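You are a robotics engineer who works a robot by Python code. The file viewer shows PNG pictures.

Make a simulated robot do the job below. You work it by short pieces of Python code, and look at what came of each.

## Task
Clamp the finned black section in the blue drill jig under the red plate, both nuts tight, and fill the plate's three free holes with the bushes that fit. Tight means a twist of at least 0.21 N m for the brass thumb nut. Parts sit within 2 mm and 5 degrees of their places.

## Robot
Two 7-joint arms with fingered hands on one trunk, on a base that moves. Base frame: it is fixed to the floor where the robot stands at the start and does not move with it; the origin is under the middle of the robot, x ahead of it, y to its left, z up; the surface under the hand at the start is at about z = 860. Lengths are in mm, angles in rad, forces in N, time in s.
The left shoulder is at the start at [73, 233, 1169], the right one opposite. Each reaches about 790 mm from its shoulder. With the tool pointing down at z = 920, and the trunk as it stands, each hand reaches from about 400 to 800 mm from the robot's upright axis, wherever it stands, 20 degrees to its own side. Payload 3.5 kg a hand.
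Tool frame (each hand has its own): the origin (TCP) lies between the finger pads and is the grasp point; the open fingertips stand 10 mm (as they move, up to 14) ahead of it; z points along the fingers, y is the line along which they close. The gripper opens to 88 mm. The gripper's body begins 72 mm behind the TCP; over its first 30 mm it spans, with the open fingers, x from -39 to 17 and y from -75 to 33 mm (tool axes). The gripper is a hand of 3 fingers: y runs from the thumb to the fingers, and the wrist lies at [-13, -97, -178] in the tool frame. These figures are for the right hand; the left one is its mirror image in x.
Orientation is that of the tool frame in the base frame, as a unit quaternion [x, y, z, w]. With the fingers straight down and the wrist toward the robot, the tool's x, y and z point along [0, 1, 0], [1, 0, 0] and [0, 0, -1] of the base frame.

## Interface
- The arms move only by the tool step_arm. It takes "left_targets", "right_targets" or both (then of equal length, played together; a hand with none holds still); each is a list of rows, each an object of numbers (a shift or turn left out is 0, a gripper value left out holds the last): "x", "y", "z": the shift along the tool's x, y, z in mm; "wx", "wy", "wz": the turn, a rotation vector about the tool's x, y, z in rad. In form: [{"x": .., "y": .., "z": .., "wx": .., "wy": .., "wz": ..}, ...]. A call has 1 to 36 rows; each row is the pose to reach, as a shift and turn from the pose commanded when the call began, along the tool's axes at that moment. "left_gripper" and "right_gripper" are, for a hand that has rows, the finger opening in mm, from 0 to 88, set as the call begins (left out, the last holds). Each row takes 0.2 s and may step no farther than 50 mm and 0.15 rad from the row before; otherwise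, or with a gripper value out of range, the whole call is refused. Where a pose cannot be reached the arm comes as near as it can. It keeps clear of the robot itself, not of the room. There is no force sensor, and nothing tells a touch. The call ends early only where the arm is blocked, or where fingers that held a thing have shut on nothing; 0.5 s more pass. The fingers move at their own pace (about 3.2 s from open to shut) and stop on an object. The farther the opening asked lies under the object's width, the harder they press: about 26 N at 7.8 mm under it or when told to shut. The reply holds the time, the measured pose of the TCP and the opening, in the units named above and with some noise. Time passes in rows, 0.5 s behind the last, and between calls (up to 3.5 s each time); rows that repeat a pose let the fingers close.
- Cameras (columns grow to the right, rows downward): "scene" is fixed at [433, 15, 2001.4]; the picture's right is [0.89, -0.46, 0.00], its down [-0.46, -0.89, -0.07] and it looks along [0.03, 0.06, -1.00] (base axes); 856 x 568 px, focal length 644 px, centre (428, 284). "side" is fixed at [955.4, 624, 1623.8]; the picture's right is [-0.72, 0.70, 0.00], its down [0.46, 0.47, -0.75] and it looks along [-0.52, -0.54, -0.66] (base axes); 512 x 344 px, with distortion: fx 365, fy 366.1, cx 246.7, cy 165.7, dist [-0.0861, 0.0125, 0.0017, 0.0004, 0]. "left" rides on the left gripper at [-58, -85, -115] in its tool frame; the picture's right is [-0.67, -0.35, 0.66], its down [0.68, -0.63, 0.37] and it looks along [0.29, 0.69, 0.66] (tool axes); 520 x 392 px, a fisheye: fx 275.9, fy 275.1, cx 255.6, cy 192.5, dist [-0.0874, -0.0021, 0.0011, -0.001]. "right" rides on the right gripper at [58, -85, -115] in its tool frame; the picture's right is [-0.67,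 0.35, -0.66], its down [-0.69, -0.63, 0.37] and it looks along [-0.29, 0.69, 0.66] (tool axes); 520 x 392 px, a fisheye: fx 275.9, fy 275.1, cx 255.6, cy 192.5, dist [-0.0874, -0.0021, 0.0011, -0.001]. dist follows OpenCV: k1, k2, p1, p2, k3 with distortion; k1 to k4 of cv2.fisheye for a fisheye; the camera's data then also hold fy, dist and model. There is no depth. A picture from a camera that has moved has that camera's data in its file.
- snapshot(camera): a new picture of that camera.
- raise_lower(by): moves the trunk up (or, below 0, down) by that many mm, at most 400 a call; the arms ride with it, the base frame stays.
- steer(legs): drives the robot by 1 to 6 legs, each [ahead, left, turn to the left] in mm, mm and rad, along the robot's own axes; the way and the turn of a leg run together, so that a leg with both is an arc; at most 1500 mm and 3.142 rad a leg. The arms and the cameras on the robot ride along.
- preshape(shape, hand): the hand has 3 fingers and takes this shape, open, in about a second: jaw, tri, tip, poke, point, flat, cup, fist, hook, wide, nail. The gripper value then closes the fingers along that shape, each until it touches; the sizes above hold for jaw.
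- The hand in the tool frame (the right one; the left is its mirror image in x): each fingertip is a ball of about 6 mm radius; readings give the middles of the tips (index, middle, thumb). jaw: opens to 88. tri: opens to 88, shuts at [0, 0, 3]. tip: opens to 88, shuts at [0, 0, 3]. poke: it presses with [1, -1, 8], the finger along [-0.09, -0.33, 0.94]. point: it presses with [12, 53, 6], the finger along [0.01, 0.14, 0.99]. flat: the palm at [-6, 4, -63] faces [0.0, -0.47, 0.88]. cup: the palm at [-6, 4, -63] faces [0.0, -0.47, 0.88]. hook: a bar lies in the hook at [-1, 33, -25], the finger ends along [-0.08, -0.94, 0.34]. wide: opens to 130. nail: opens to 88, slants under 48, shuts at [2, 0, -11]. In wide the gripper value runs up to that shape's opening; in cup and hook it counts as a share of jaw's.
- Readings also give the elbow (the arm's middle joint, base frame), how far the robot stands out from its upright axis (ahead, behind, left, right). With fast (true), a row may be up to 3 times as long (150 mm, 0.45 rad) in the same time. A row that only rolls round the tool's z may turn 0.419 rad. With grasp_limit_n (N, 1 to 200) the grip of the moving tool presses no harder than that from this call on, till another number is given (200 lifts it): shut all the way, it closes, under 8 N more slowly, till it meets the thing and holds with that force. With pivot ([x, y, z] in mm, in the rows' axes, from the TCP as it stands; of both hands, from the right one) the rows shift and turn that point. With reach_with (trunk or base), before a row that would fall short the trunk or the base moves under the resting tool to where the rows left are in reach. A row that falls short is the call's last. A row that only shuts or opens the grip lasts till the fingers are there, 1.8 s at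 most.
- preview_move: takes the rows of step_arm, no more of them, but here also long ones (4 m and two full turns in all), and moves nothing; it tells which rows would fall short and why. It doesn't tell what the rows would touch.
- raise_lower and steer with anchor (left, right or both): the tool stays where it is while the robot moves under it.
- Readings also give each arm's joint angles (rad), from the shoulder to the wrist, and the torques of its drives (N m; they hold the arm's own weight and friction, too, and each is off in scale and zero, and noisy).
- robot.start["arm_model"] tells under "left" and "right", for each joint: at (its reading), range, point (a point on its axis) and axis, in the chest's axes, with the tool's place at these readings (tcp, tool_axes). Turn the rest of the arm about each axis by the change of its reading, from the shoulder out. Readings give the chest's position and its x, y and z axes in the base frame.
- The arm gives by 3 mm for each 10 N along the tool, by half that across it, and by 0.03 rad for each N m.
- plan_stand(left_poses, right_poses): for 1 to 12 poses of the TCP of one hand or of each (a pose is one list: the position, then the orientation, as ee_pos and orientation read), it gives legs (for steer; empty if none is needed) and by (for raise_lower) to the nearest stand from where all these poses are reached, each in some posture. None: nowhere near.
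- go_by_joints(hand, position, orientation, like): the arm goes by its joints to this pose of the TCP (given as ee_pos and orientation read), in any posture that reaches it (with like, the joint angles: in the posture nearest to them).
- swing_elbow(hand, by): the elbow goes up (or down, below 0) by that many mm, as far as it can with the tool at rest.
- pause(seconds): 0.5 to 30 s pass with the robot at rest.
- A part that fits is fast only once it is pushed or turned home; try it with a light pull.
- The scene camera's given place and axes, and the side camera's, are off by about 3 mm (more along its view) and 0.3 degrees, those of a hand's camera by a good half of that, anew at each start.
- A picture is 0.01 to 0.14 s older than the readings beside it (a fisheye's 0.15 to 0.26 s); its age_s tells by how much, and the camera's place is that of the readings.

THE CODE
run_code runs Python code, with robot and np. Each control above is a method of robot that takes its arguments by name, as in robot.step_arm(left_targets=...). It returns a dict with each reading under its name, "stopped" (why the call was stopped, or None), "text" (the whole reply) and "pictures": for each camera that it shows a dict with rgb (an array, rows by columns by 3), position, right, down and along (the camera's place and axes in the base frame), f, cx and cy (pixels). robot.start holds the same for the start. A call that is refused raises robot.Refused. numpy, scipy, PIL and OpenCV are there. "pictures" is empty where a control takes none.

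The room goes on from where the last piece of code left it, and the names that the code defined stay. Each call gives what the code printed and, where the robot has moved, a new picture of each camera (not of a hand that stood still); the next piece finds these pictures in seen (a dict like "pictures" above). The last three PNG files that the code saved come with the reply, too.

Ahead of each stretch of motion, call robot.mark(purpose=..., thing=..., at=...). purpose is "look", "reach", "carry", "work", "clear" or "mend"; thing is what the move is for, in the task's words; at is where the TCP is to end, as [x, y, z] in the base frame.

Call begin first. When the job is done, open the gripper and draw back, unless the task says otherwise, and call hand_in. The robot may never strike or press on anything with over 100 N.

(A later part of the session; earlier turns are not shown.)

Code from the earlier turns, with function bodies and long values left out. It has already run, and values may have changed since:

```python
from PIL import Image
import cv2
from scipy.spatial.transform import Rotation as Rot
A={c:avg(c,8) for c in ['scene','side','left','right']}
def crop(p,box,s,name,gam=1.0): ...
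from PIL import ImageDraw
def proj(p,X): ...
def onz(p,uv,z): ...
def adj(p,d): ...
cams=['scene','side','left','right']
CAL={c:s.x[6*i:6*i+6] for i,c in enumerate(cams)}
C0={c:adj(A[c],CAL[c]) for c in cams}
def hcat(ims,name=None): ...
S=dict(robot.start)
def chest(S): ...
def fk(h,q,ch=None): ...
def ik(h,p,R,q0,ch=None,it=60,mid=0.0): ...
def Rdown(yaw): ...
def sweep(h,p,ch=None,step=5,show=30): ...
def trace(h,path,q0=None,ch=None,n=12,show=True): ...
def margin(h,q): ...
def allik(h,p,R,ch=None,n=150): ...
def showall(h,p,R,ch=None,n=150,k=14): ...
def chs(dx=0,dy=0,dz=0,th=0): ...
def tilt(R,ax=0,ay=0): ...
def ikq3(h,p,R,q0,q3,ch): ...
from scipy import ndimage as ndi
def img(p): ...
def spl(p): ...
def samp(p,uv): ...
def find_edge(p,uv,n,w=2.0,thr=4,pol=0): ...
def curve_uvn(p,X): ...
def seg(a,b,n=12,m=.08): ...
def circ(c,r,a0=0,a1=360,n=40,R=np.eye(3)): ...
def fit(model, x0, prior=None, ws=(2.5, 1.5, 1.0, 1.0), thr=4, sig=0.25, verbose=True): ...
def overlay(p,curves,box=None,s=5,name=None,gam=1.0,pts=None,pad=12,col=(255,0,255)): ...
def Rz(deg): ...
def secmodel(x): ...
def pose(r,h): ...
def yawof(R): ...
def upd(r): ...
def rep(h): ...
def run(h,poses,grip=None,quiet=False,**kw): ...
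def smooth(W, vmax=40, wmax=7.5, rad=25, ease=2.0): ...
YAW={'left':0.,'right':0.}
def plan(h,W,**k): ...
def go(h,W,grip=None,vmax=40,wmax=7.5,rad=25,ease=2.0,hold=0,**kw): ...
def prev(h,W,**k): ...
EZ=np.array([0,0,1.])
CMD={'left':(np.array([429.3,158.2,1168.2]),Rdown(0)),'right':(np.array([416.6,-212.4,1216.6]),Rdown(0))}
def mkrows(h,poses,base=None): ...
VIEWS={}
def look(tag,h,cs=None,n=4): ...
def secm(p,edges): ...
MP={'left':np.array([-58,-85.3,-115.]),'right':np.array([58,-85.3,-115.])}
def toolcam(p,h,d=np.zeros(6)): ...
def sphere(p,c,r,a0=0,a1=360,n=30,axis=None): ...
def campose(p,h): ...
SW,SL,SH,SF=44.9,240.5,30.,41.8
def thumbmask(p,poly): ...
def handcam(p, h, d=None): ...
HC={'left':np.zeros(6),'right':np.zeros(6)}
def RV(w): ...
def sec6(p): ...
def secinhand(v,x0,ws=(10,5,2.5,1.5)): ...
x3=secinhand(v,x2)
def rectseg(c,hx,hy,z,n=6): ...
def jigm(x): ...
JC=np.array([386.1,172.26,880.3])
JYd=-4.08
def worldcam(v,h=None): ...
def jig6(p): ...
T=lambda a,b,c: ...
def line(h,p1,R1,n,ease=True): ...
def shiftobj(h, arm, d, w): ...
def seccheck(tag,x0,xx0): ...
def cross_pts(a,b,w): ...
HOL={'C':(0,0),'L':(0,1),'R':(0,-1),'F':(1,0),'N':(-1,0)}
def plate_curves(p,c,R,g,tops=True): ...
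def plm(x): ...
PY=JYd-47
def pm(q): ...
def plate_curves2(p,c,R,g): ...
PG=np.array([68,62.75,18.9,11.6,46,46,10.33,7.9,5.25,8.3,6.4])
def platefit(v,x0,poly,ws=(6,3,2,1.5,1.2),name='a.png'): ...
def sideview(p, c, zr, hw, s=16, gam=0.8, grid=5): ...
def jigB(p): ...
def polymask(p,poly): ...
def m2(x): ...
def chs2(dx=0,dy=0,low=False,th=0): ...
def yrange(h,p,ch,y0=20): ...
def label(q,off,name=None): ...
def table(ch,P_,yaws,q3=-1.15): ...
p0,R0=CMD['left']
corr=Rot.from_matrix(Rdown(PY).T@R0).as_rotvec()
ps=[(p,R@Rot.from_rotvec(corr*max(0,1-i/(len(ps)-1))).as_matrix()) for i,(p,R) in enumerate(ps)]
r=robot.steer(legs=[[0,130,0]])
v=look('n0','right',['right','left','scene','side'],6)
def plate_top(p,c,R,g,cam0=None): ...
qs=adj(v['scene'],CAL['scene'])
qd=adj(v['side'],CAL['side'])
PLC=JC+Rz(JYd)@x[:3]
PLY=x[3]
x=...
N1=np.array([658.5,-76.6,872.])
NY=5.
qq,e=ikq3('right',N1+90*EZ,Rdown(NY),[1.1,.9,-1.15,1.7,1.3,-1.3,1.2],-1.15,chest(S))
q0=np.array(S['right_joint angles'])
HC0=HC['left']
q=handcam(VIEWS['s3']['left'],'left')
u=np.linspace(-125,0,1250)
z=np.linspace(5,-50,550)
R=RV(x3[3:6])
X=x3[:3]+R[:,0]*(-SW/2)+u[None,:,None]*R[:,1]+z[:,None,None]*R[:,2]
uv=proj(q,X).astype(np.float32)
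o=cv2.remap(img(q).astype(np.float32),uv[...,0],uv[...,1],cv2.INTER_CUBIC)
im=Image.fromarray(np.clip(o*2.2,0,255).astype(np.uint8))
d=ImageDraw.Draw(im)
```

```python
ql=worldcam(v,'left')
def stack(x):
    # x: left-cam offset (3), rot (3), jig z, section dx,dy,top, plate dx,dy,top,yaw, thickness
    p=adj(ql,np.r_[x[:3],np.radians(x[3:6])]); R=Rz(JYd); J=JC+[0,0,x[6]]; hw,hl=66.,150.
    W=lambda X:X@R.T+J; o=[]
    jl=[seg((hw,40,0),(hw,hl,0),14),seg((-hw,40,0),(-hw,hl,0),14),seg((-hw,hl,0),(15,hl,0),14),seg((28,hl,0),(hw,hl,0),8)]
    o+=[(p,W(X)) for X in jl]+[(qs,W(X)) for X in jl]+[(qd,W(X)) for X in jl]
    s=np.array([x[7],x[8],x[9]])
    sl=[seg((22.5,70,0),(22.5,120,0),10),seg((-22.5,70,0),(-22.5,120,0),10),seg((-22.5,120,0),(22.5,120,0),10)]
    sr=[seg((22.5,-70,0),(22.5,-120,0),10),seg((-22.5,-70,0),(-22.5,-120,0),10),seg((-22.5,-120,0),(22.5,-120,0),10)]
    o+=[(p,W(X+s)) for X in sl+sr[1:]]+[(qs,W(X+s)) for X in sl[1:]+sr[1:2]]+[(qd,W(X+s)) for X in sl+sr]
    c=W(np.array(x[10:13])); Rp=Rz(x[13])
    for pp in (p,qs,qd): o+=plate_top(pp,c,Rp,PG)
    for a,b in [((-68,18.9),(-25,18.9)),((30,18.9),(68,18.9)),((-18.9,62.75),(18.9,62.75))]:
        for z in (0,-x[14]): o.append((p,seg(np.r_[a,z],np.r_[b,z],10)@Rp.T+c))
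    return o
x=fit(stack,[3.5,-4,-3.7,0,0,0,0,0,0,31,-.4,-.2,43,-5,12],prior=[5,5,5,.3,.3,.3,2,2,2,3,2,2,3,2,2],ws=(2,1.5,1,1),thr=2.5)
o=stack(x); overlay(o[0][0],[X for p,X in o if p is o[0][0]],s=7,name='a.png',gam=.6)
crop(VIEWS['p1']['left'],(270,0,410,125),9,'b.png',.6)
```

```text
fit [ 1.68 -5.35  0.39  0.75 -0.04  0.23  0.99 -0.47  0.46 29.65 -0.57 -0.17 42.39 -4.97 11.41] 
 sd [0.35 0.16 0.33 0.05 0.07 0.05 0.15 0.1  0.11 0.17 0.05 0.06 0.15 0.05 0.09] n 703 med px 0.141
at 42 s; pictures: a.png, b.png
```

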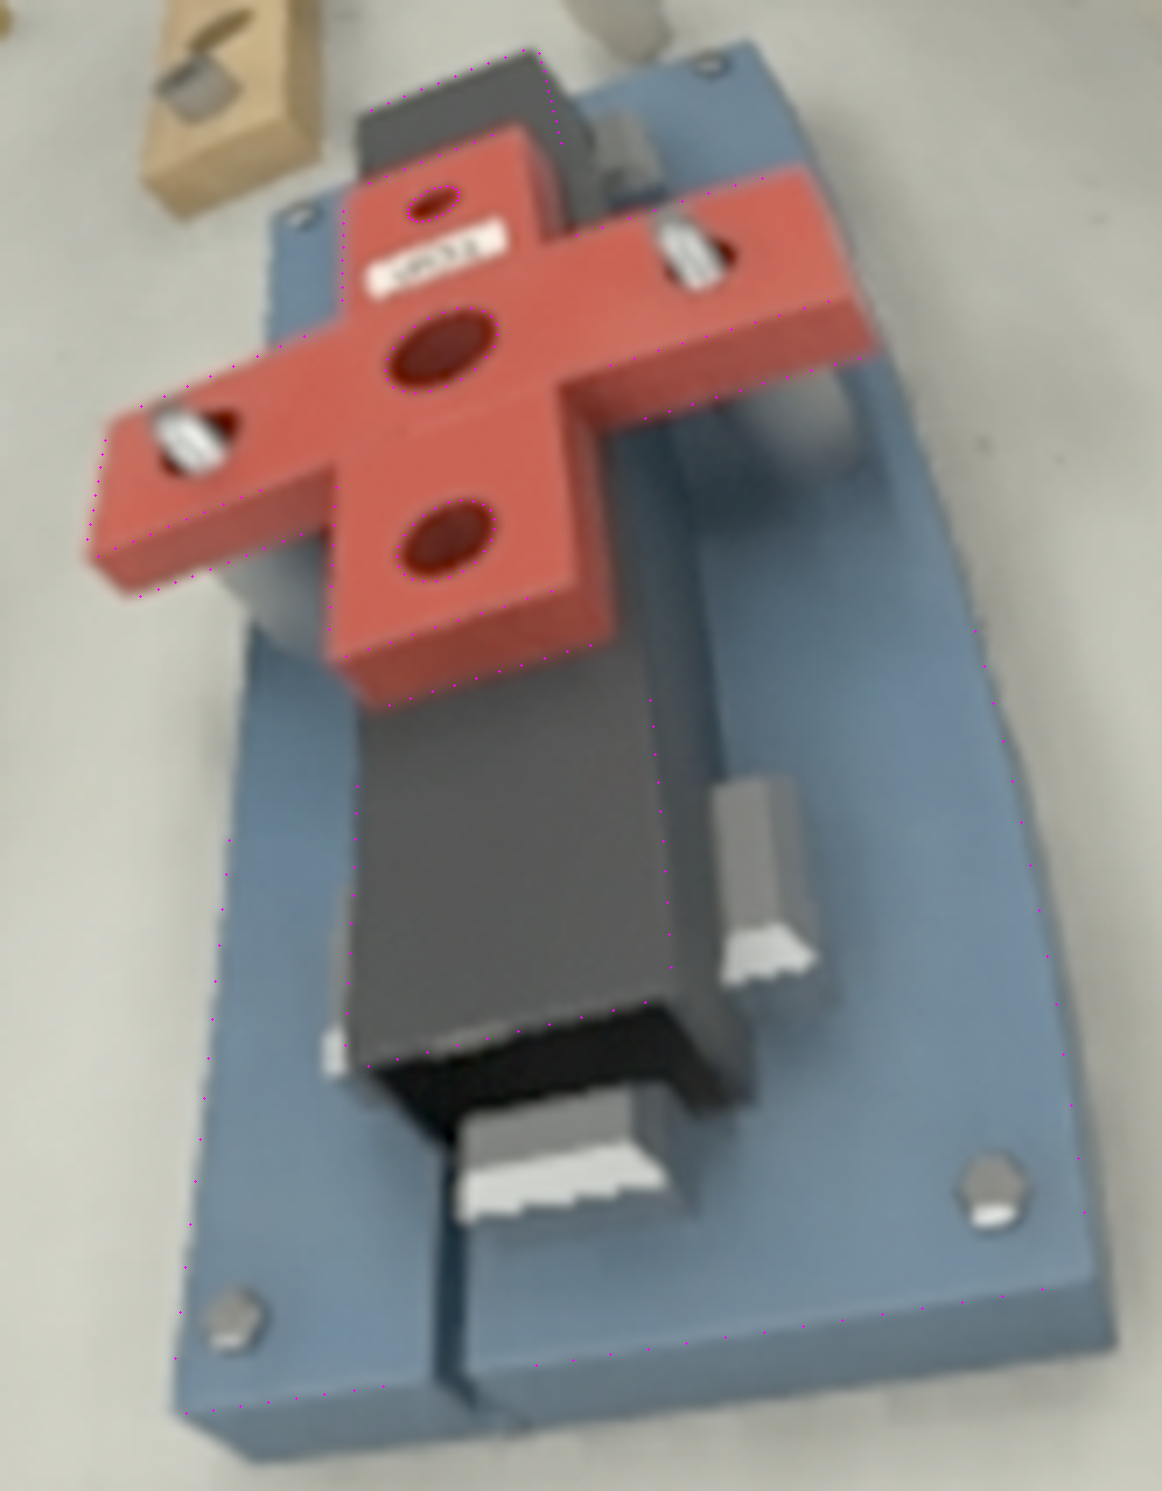

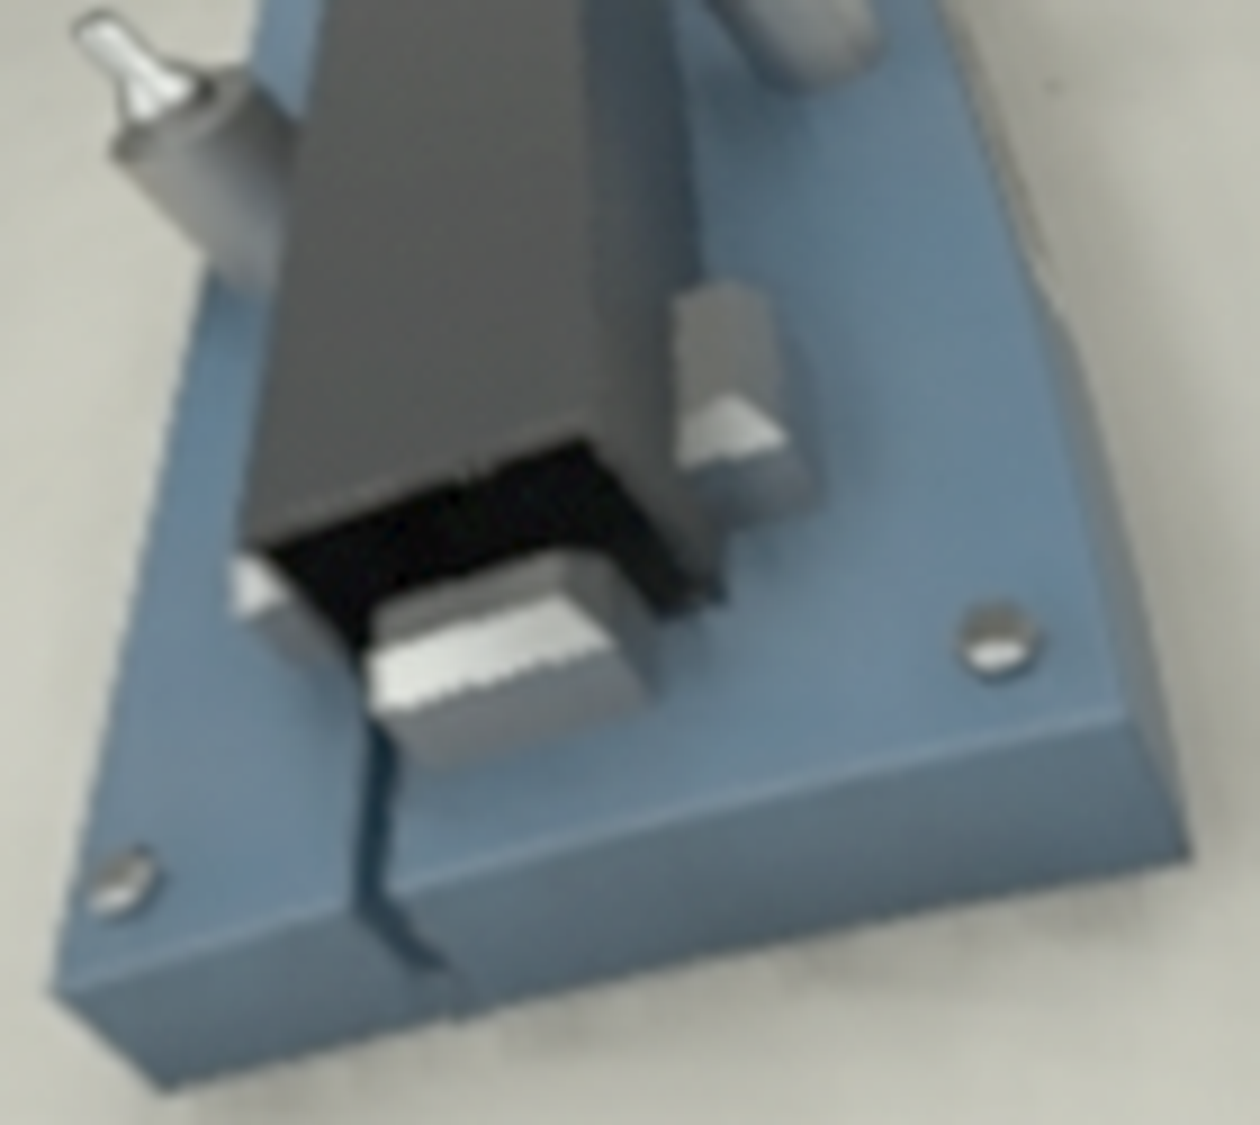

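```python
QL=o[0][0]; xstack=x.copy()
robot.mark(purpose='reach',thing='brass thumb nut',at=N1.tolist())
tp=N1+[1,1,80]
try:
    r=robot.go_by_joints(hand='right',position=tp.tolist(),orientation=Rot.from_matrix(Rdown(NY)).as_quat().tolist(),like=qq.tolist()); upd(r); print(r['text'])
    CMD['right']=(tp,Rdown(NY)); YAW['right']=NY; rep('right')
except robot.Refused as e: print('refused',e)
```

```text
time: 46.8
left_ee_pos: [409.8, 386.2, 971.2]
left_orientation: [0.953, 0.302, -0.001, 0.002]
left_opening: 77.8
left_shape: jaw
left_fingertips: [[-5.3, 44.3, 3.3], [8.6, 45.0, 4.3], [-0.2, -44.5, 2.0]]
left_joint angles: [0.773, 1.464, -1.011, 2.058, 1.765, -0.761, -0.066]
left_joint torques: [8.54, 7.8, 7.47, 1.06, 0.16, 0.36, 0.07]
left_elbow: [147.4, 648.5, 1235.4]
right_ee_pos: [660.5, -75.1, 954.1]
right_orientation: [0.677, 0.736, -0.002, 0.0]
right_opening: 88.1
right_shape: jaw
right_fingertips: [[5.0, 48.9, 2.5], [-9.1, 50.1, 3.3], [0.3, -50.0, 1.8]]
right_joint angles: [1.175, 0.707, -1.107, 1.093, 1.236, -1.049, 0.935]
right_joint torques: [20.11, 6.53, 3.44, 1.31, -0.23, 0.29, 0.11]
right_elbow: [309.2, -228.6, 1176.1]
trunk travel left (down, up): [-319.0, 136.0]
robot x, y, heading: [-1.8, 129.4, 0.001]
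stands out: [725.0, 230.0, 590.0, 425.0]
chest position: [-12.8, 128.1, 1245.2]
chest axes: [[0.9986, -0.0001, -0.0526], [0.0001, 1.0, -0.0007], [0.0526, 0.0007, 0.9986]]
t=46.8 right pos [660.5 -75.1 954.1] yaw 4.8 err [1.  0.5 2.1] rot [-0.17  0.15 -0.22] open 88.1 stopped None
   q [ 1.18  0.71 -1.11  1.09  1.24 -1.05  0.94] tq [20.11  6.53  3.44  1.31 -0.23  0.29  0.11] tips [[5.0, 48.9, 2.5], [-9.1, 50.1, 3.3], [0.3, -50.0, 1.8]]
at 47 s; pictures: scene, right, side
```

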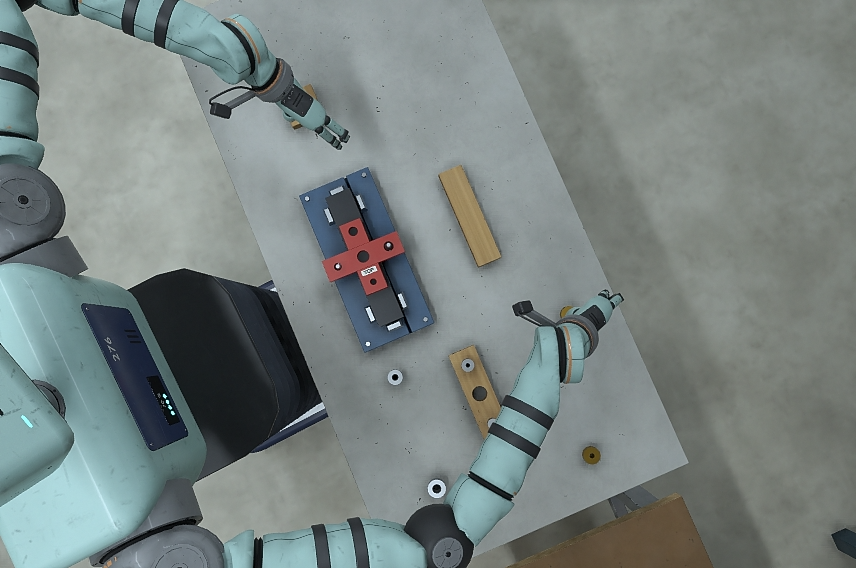

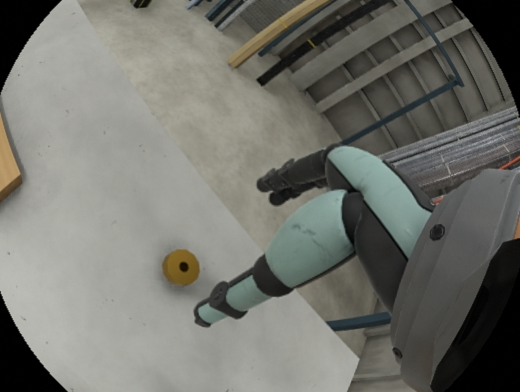

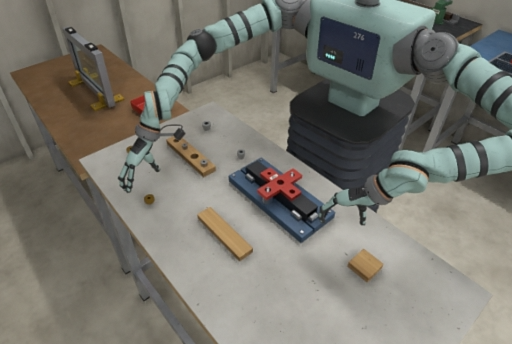

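```python
HC['right']=np.array([-.2,-.8,.4,0,0,0])
v=look('n1','right')
def cyl_curves(p,c,r,H,rb,R=np.eye(3),az=None,top_near=False,n=20,bot=True):
    d=p['position']-np.array(c); a=np.degrees(np.arctan2(d[1],d[0])) if az is None else az
    L=[circ(c,r,a+95,a+265,n,R),circ(c,rb,0,345,n,R)]
    if bot: L.append(circ(np.array(c)-H*R[:,2],r,a-75,a+75,n,R))
    if top_near: L.append(circ(c,r,a-55,a+55,n//2,R))
    return [(p,X) for X in L]
q=worldcam(v); pt,Rt=campose(v['right'],'right')
def m(x):
    o=cyl_curves(q,x[:3]+x[6:9],*x[3:6])
    for c in cams: o+=cyl_curves(C0[c],x[:3],*x[3:6],n=10)
    return o
x=fit(m,[658.5,-76.6,874.8,15,14,4,2,2,0],prior=[9]*6+[3,3,3],ws=(3,2,1.5,1),thr=3)
print(pt-CMD['right'][0],x[:3]+x[6:9]-pt)
overlay(q,[X for p,X in m(x) if p is q],s=14,name='a.png',gam=.8)
```

```text
fit [659.16 -77.06 873.62  14.48  10.8    3.96   0.08  -2.55   0.83] 
 sd [0.11 0.1  0.2  0.09 0.27 0.05 0.47 0.29 1.  ] n 187 med px 0.108
[ 0.45 -1.59  1.21] [ -0.71  -2.41 -78.75]
at 47 s; pictures: a.png
```

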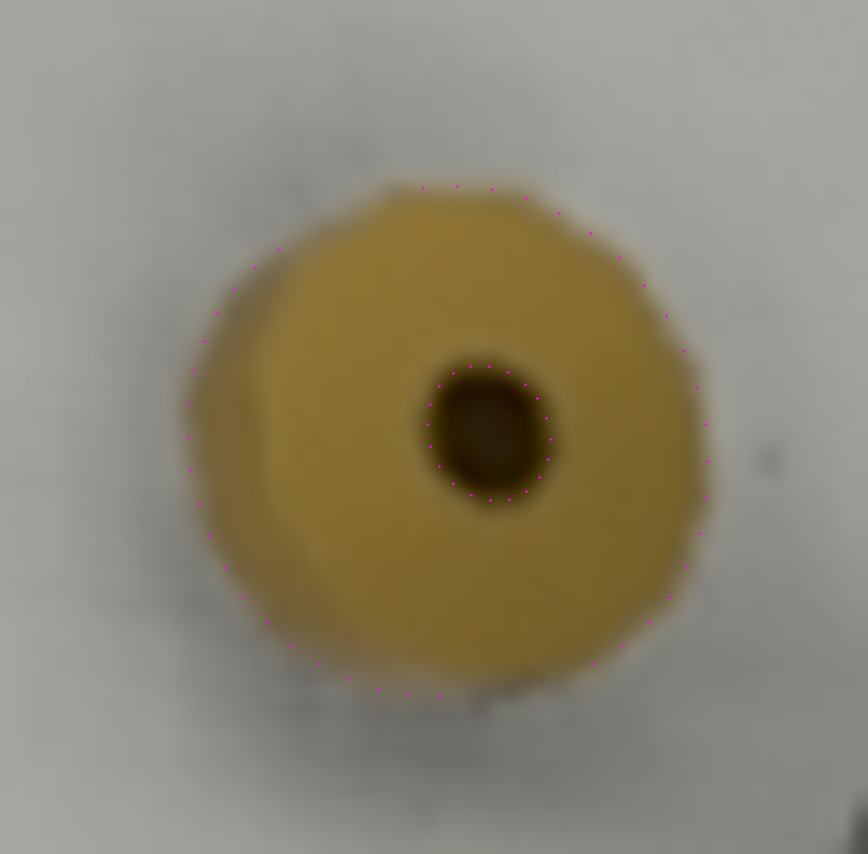

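```python
N1c=CMD['right'][0]+[-.6,-1.4,-81.3]
r=go('right',[(N1c,NY)],grip=44,vmax=20)
v=look('n2','right')
def rmask(p,poly):
    thumbmask(p,poly)
q2=worldcam(v); pt2,Rt=campose(v['right'],'right'); print(pt2-CMD['right'][0])
x2n=fit(lambda x:cyl_curves(q2,pt2+x[:3],*x[3:6]),[0,-1,2.5,14.7,11,4],prior=[9,9,9,.1,2,.3],ws=(4,2,1.5,1),thr=3)
overlay(q2,[X for p,X in cyl_curves(q2,pt2+x2n[:3],*x2n[3:6])]+[sphere(q2,pt2+Rt@t,5.5) for t in S['right_fingertips']],s=10,name='a.png',gam=.8)
```

```text
t=48.6 right pos [660.9 -76.5 871.2] yaw 4.8 err [2.  0.5 0.5] rot [-0.17  0.15 -0.22] open 43.7 stopped None
   q [ 1.09  0.57 -1.13  0.87  1.13 -0.85  0.82] tq [20.45  6.67  2.78  1.51 -0.23  0.31  0.12] tips [[4.5, 27.2, 3.4], [-8.3, 27.3, 2.7], [0.1, -27.3, 2.1]]
[ 0.95 -0.31  1.1 ]
fit [ 1.39 -2.33 -1.87 14.69 11.07  4.12] 
 sd [0.77 0.44 0.96 0.1  0.27 0.06] n 62 med px 0.127
at 49 s; pictures: scene, right, side, a.png
```

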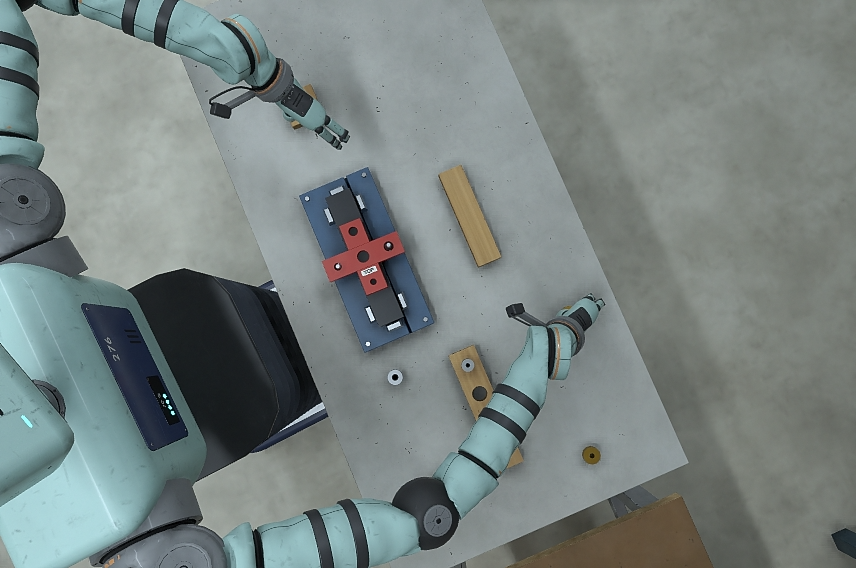

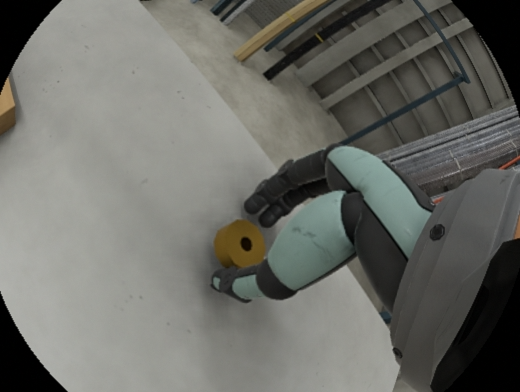

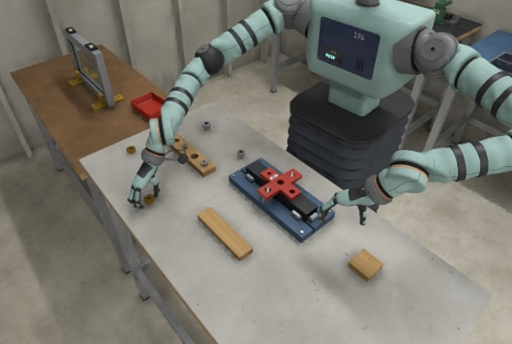

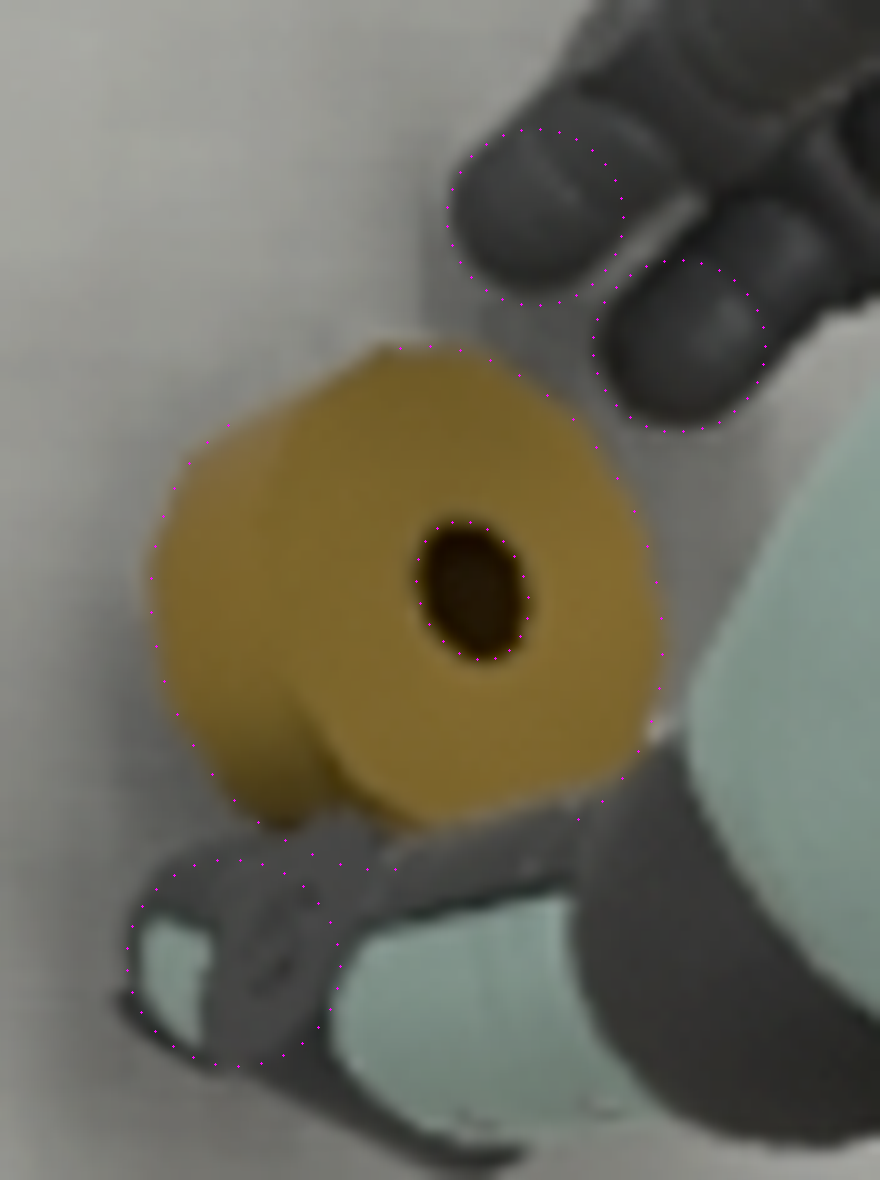

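```python
def pcirc(c,r,a0,a1,n,ph,N=12,R=np.eye(3)):
    a=np.linspace(a0,a1,n); st=360/N; rr=r*np.cos(np.pi/N)/np.cos(np.radians((a-ph)%st-st/2)); a=np.radians(a)
    return np.array(c)+np.stack([rr*np.cos(a),rr*np.sin(a),0*a],-1)@R.T
def nut_curves(p,c,r,H,rb,ph,R=np.eye(3),az=None,n=40,near=False):
    d=p['position']-np.array(c); a=np.degrees(np.arctan2(d[1],d[0])) if az is None else az
    L=[pcirc(c,r,a+95,a+265,n,ph,R=R),circ(c,rb,0,345,24,R),pcirc(np.array(c)-H*R[:,2],r,a-75,a+75,n,ph,R=R)]
    if near: L.append(pcirc(c,r,a-60,a+60,n//2,ph,R=R))
    return [(p,X) for X in L]
RP=[(205,268),(235,264),(258,262),(266,252),(275,225),(300,200),(520,200),(520,392),(400,392),(290,302),(240,306),(208,290)]
thumbmask(q2,RP)
def m(x): return nut_curves(q,pt+np.array([-.3,-1.1,-81.7])+x[:3]+x[7:10],*x[3:7],az=150)+nut_curves(q2,pt2+x[:3],*x[3:7],az=150)
best=None
for ph in (0,10,20):
    x=fit(m,[0,-1.5,0,14.9,11,4,ph,0,0,0],prior=[9,9,9,2,2,1,30,.6,.6,.6],ws=(2,1.5,1),thr=3)
hcat([overlay(pp,[X for p,X in m(x) if p is pp],s=10,gam=.8) for pp in (q,q2)],'a.png')
```

```text
fit [ 2.59 -3.06 -3.42 15.28 11.25  4.17 -0.36 -0.07  0.    0.05] 
 sd [0.9  0.51 1.14 0.13 0.19 0.05 0.52 0.25 0.13 0.6 ] n 194 med px 0.08
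fit [ 2.59 -3.06 -3.42 15.28 11.25  4.17 -0.35 -0.07  0.    0.05] 
 sd [0.9  0.51 1.14 0.13 0.19 0.05 0.52 0.25 0.13 0.6 ] n 194 med px 0.082
fit [ 2.59 -3.06 -3.42 15.28 11.25  4.17 29.64 -0.07  0.    0.05] 
 sd [0.9  0.51 1.14 0.13 0.19 0.05 0.52 0.25 0.13 0.6 ] n 194 med px 0.081
at 49 s; pictures: a.png
```

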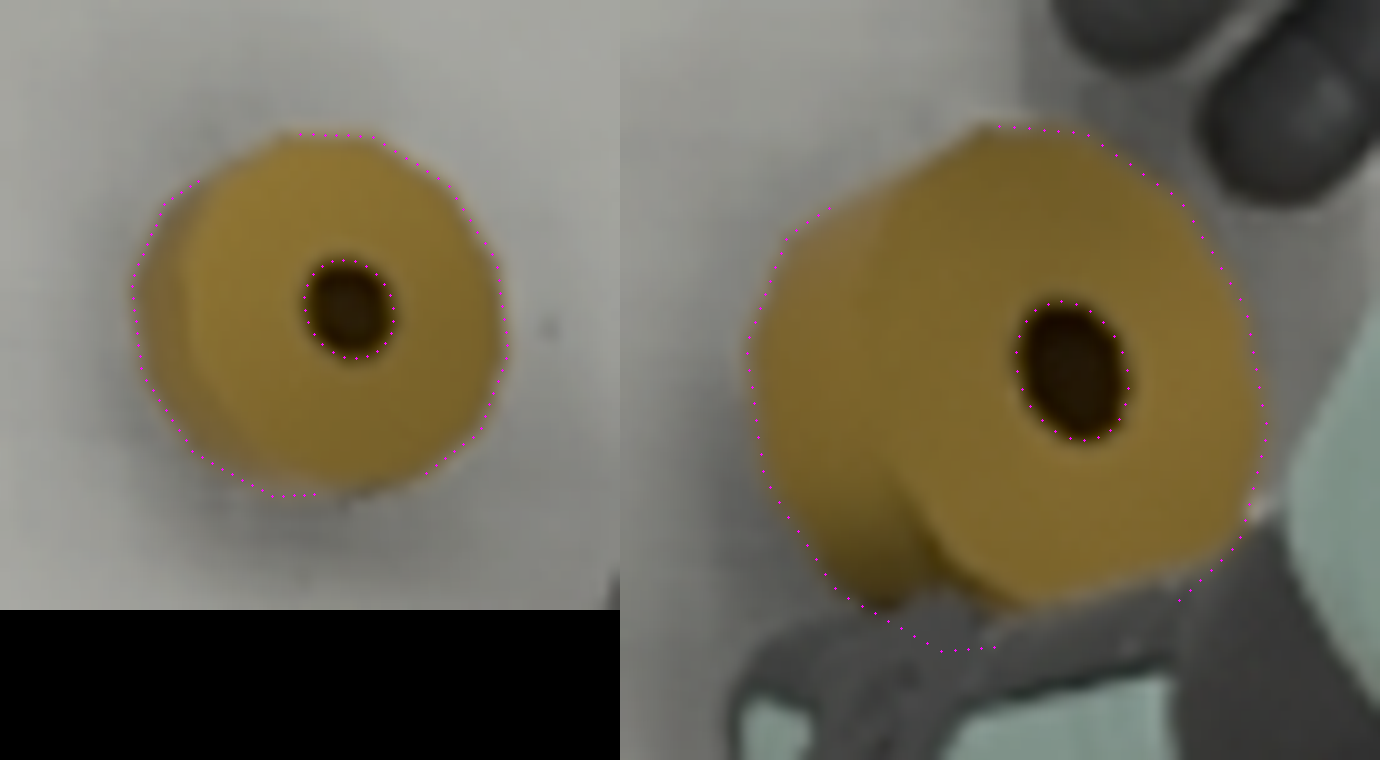

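```python
qd=adj(v['side'],CAL['side']); qs=adj(v['scene'],CAL['scene']); nb=np.array([659.16,-77.06,873.6]); ims=[]
for rel in ([.9,-2,-1.2],[-1.7,-.4,2.4]):
    ims.append(overlay(qd,[sphere(qd,nb-rel+Rt@t,5.5,n=16) for t in S['right_fingertips']]+[circ(nb,15,n=20)],box=(122,178,170,216),s=16,gam=.7))
hcat(ims,'a.png')
ims=[]
for tag in ['s1','s3','p3','p5']:
    ql=worldcam(VIEWS[tag]); ims.append(sideview(ql,nb+[-3,0,3],(-28,14),22,s=10))
hcat(ims,'b.png')
```

```text
at 49 s; pictures: a.png, b.png
```

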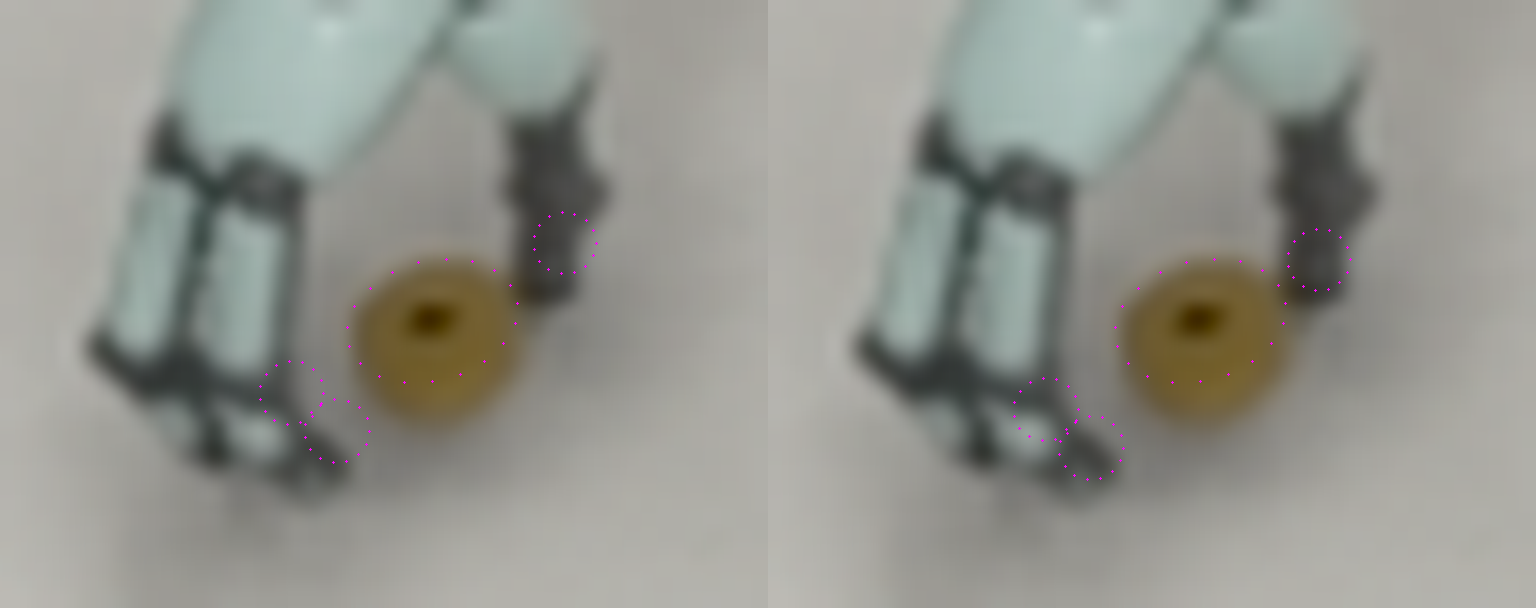

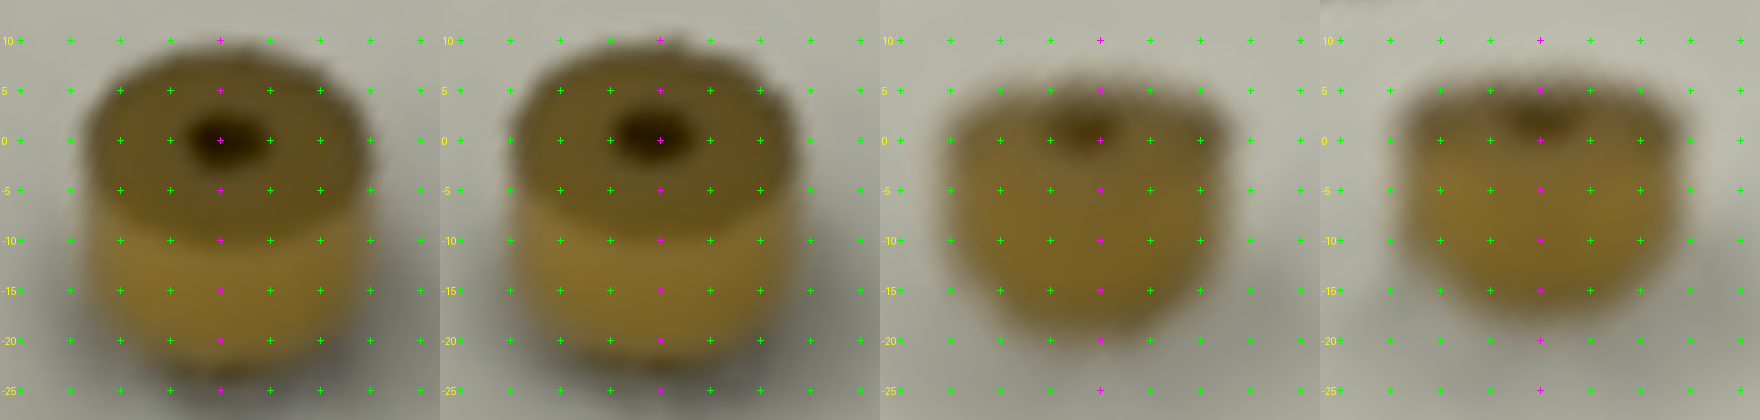

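```python
N1c=CMD['right'][0]+[-.3,-.3,-.7]
r=run('right',[(N1c,Rdown(NY))]*4,grip=0)
v=look('n3','right')
q2=worldcam(v); pt2,Rt=campose(v['right'],'right'); print(pt2-CMD['right'][0])
RP=[(205,262),(235,257),(258,258),(266,250),(275,225),(300,200),(520,200),(520,392),(400,392),(290,302),(240,306),(208,290)]
thumbmask(q2,RP)
m=lambda x:nut_curves(q2,pt2+x[:3],15,x[3],4.1,x[4],R=RV([x[5],x[6],0]),az=150)
x=fit(m,[0,-1.5,0,11,0,0,0],prior=[9,9,9,.1,30,5,5],ws=(4,2,1.5,1),thr=3)
print('tool frame',Rt.T@x[:3])
overlay(q2,[X for p,X in m(x)]+[sphere(q2,pt2+Rt@t,5.5) for t in S['right_fingertips']],s=10,name='a.png',gam=.8)
```

```text
t=51.1 right pos [657.7 -76.3 869.7] yaw 4.8 err [-0.9  1.  -0.3] rot [-0.08  0.08 -0.22] open 15.6 stopped None
   q [ 1.09  0.57 -1.13  0.88  1.13 -0.85  0.83] tq [19.16  6.41  2.38  1.97 -0.07  0.21  0.12] tips [[7.9, 16.9, 3.5], [-9.2, 9.9, 0.6], [-1.0, -15.1, 2.0]]
[ 1.45 -1.03  2.13]
fit [  1.11  -2.65  -0.55  11.   -32.18  -0.85   1.55] 
 sd [0.92 0.47 1.3  0.1  2.93 1.54 1.95] n 27 med px 0.095
tool frame [-2.74  0.87  0.55]
at 51 s; pictures: scene, right, side, a.png
```

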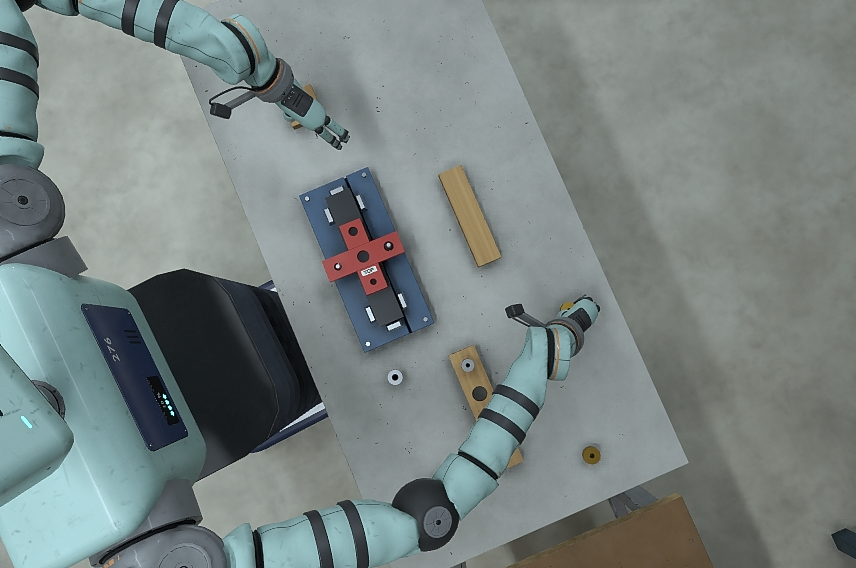

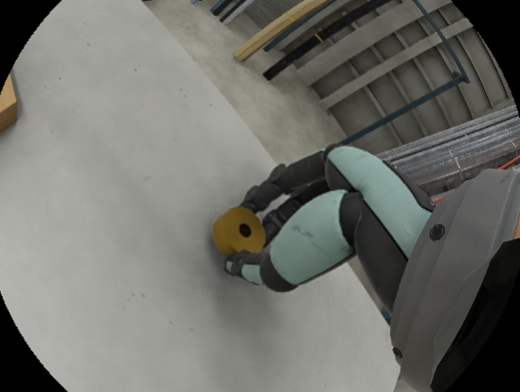

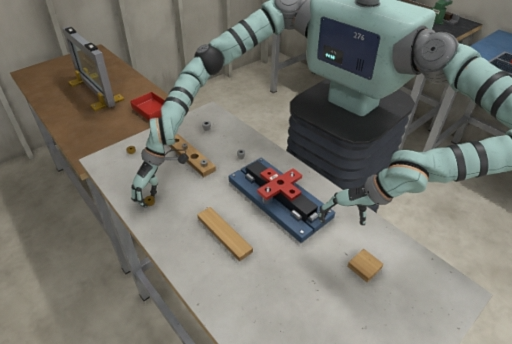

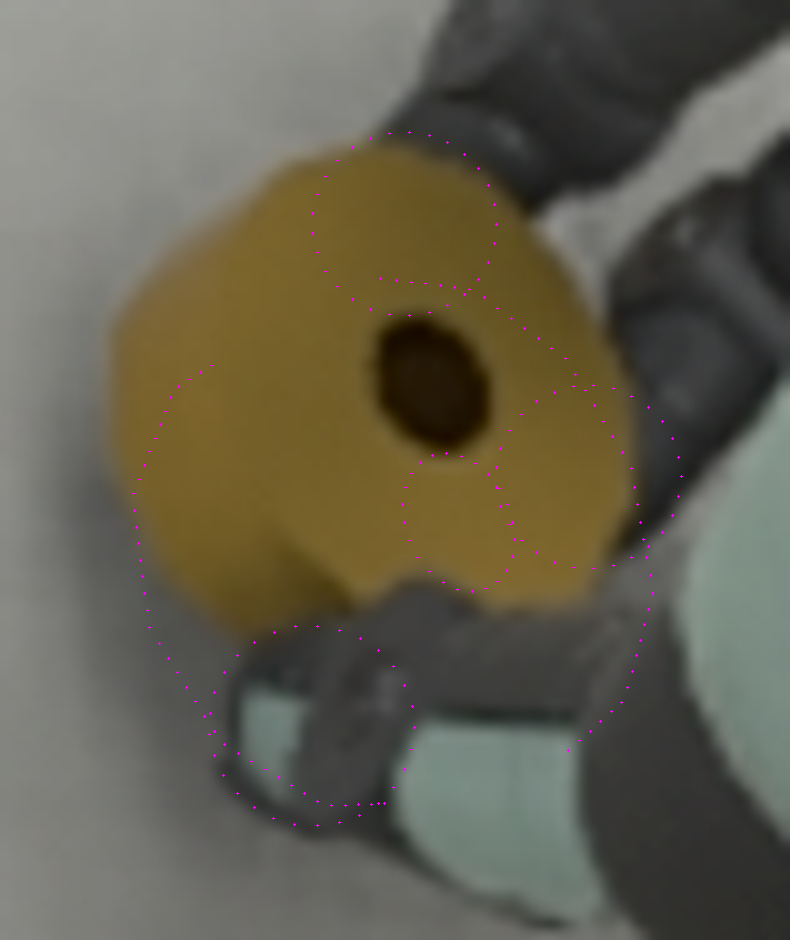

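```python
def bore_px(p,near,rad=22):
    a=img(p); y=((a[...,0]-a[...,2])>0.35*a[...,0])&(a[...,0]>55)
    hole=ndi.binary_fill_holes(y)&~y; lab,n=ndi.label(hole); best=None
    for i in range(1,n+1):
        yy,xx=np.nonzero(lab==i); c=np.array([xx.mean(),yy.mean()])
        if len(xx)>12 and np.linalg.norm(c-near)<rad and (best is None or len(xx)>best[1]): best=(c,len(xx))
    return best[0]
b=bore_px(q2,[245,235]); print(b)
m=lambda x:nut_curves(q2,pt2+x[:3],15,x[3],4.1,x[4],R=RV([x[5],x[6],0]),az=150)
c0=onz(q2,b,pt2[2]+3)-pt2
for ph in (0,15): x=fit(m,np.r_[c0,11,ph,0,0],prior=[9,9,9,.1,30,20,20],ws=(4,3,2,1.5,1),thr=3)
print('tool frame',Rt.T@x[:3], 'axis',Rt.T@RV([x[5],x[6],0])[:,2])
overlay(q2,[X for p,X in m(x)]+[sphere(q2,pt2+Rt@t,5.5) for t in S['right_fingertips']],s=10,name='a.png',gam=.8)
hcat([crop(VIEWS[t]['side'],(122,178,170,216),16,None,.7) for t in ('n2','n3')],'b.png')
hcat([overlay(qs|{'rgb':VIEWS[t]['scene']['rgb']},[circ(nb,15,n=30)],box=(550,285,610,335),s=12,gam=.7) for t in ('n2','n3')],'c.png')
```

```text
[244.71 229.86]
fit [  4.8    4.28   1.67  11.02 -14.01  -3.93   0.79] 
 sd [0.21 0.11 0.26 0.09 0.72 0.41 0.45] n 100 med px 0.113
fit [ 4.8   4.28  1.67 11.02 15.98 -3.93  0.79] 
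 sd [0.21 0.11 0.26 0.09 0.72 0.41 0.45] n 100 med px 0.109
tool frame [ 3.84  5.14 -1.69] axis [ 0.07  0.02 -1.  ]
at 51 s; pictures: a.png, b.png, c.png
```

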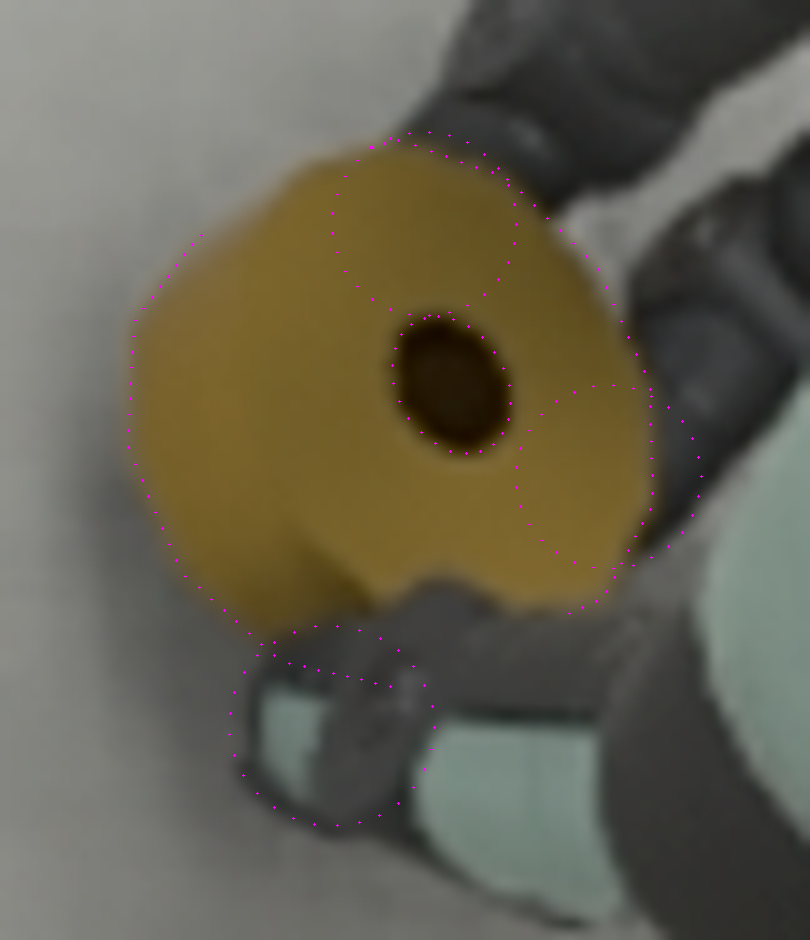

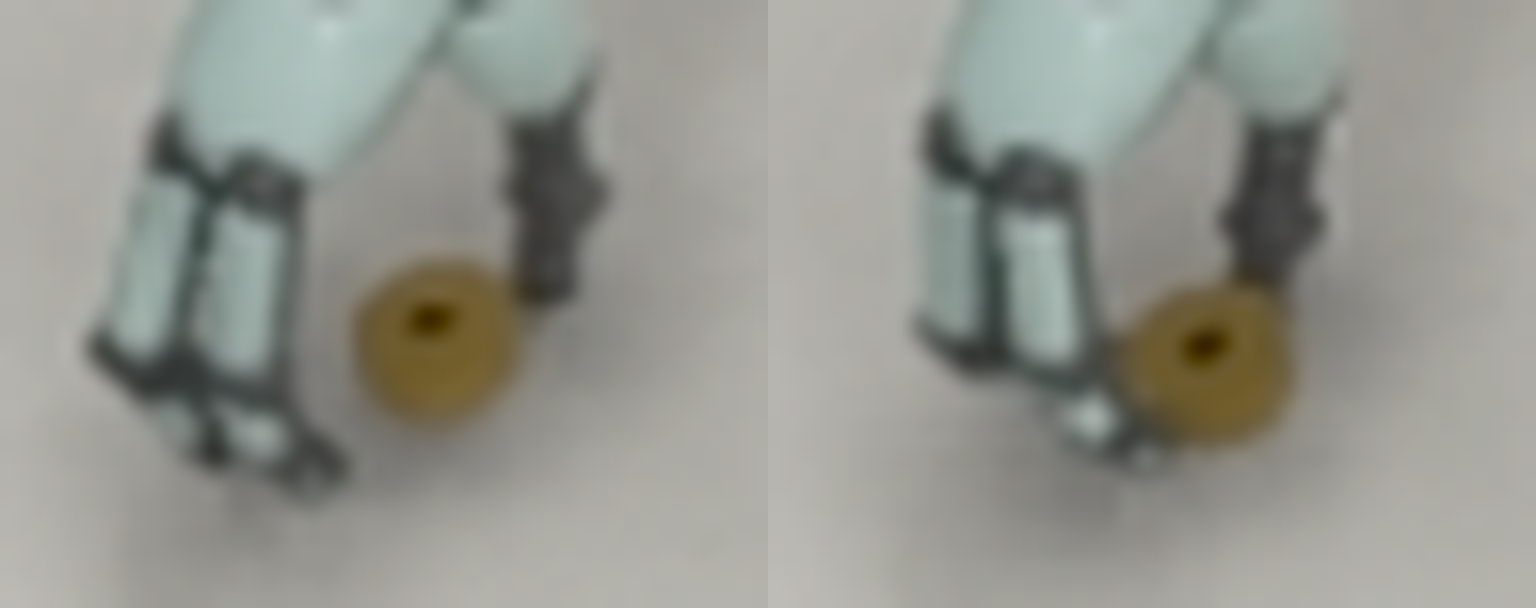

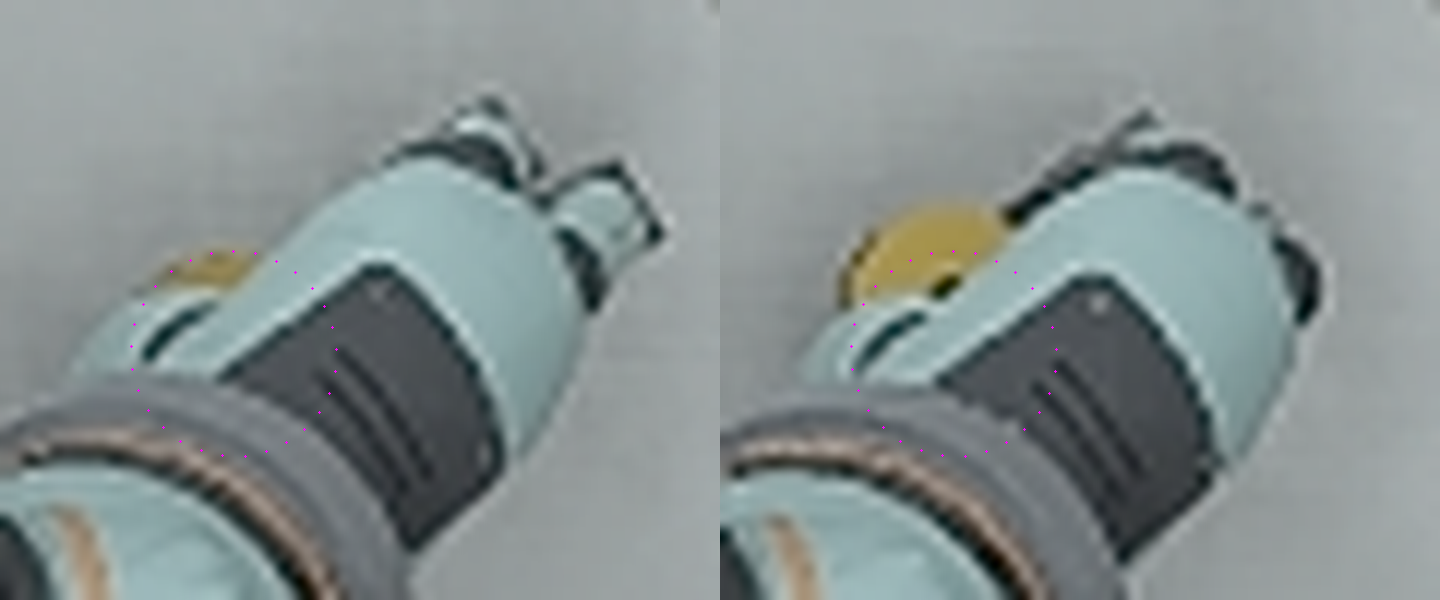

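```python
Lm=dict(A['left']); Lm['rgb']=A['left']['rgb'][:,::-1].copy()   # mirrored: u_m=519-u
crop(Lm,(188,130,498,380),5,'a.png',.7); crop(VIEWS['n1']['right'],(180,130,490,380),5,'b.png',.7)
```

```text
at 51 s; pictures: a.png, b.png
```

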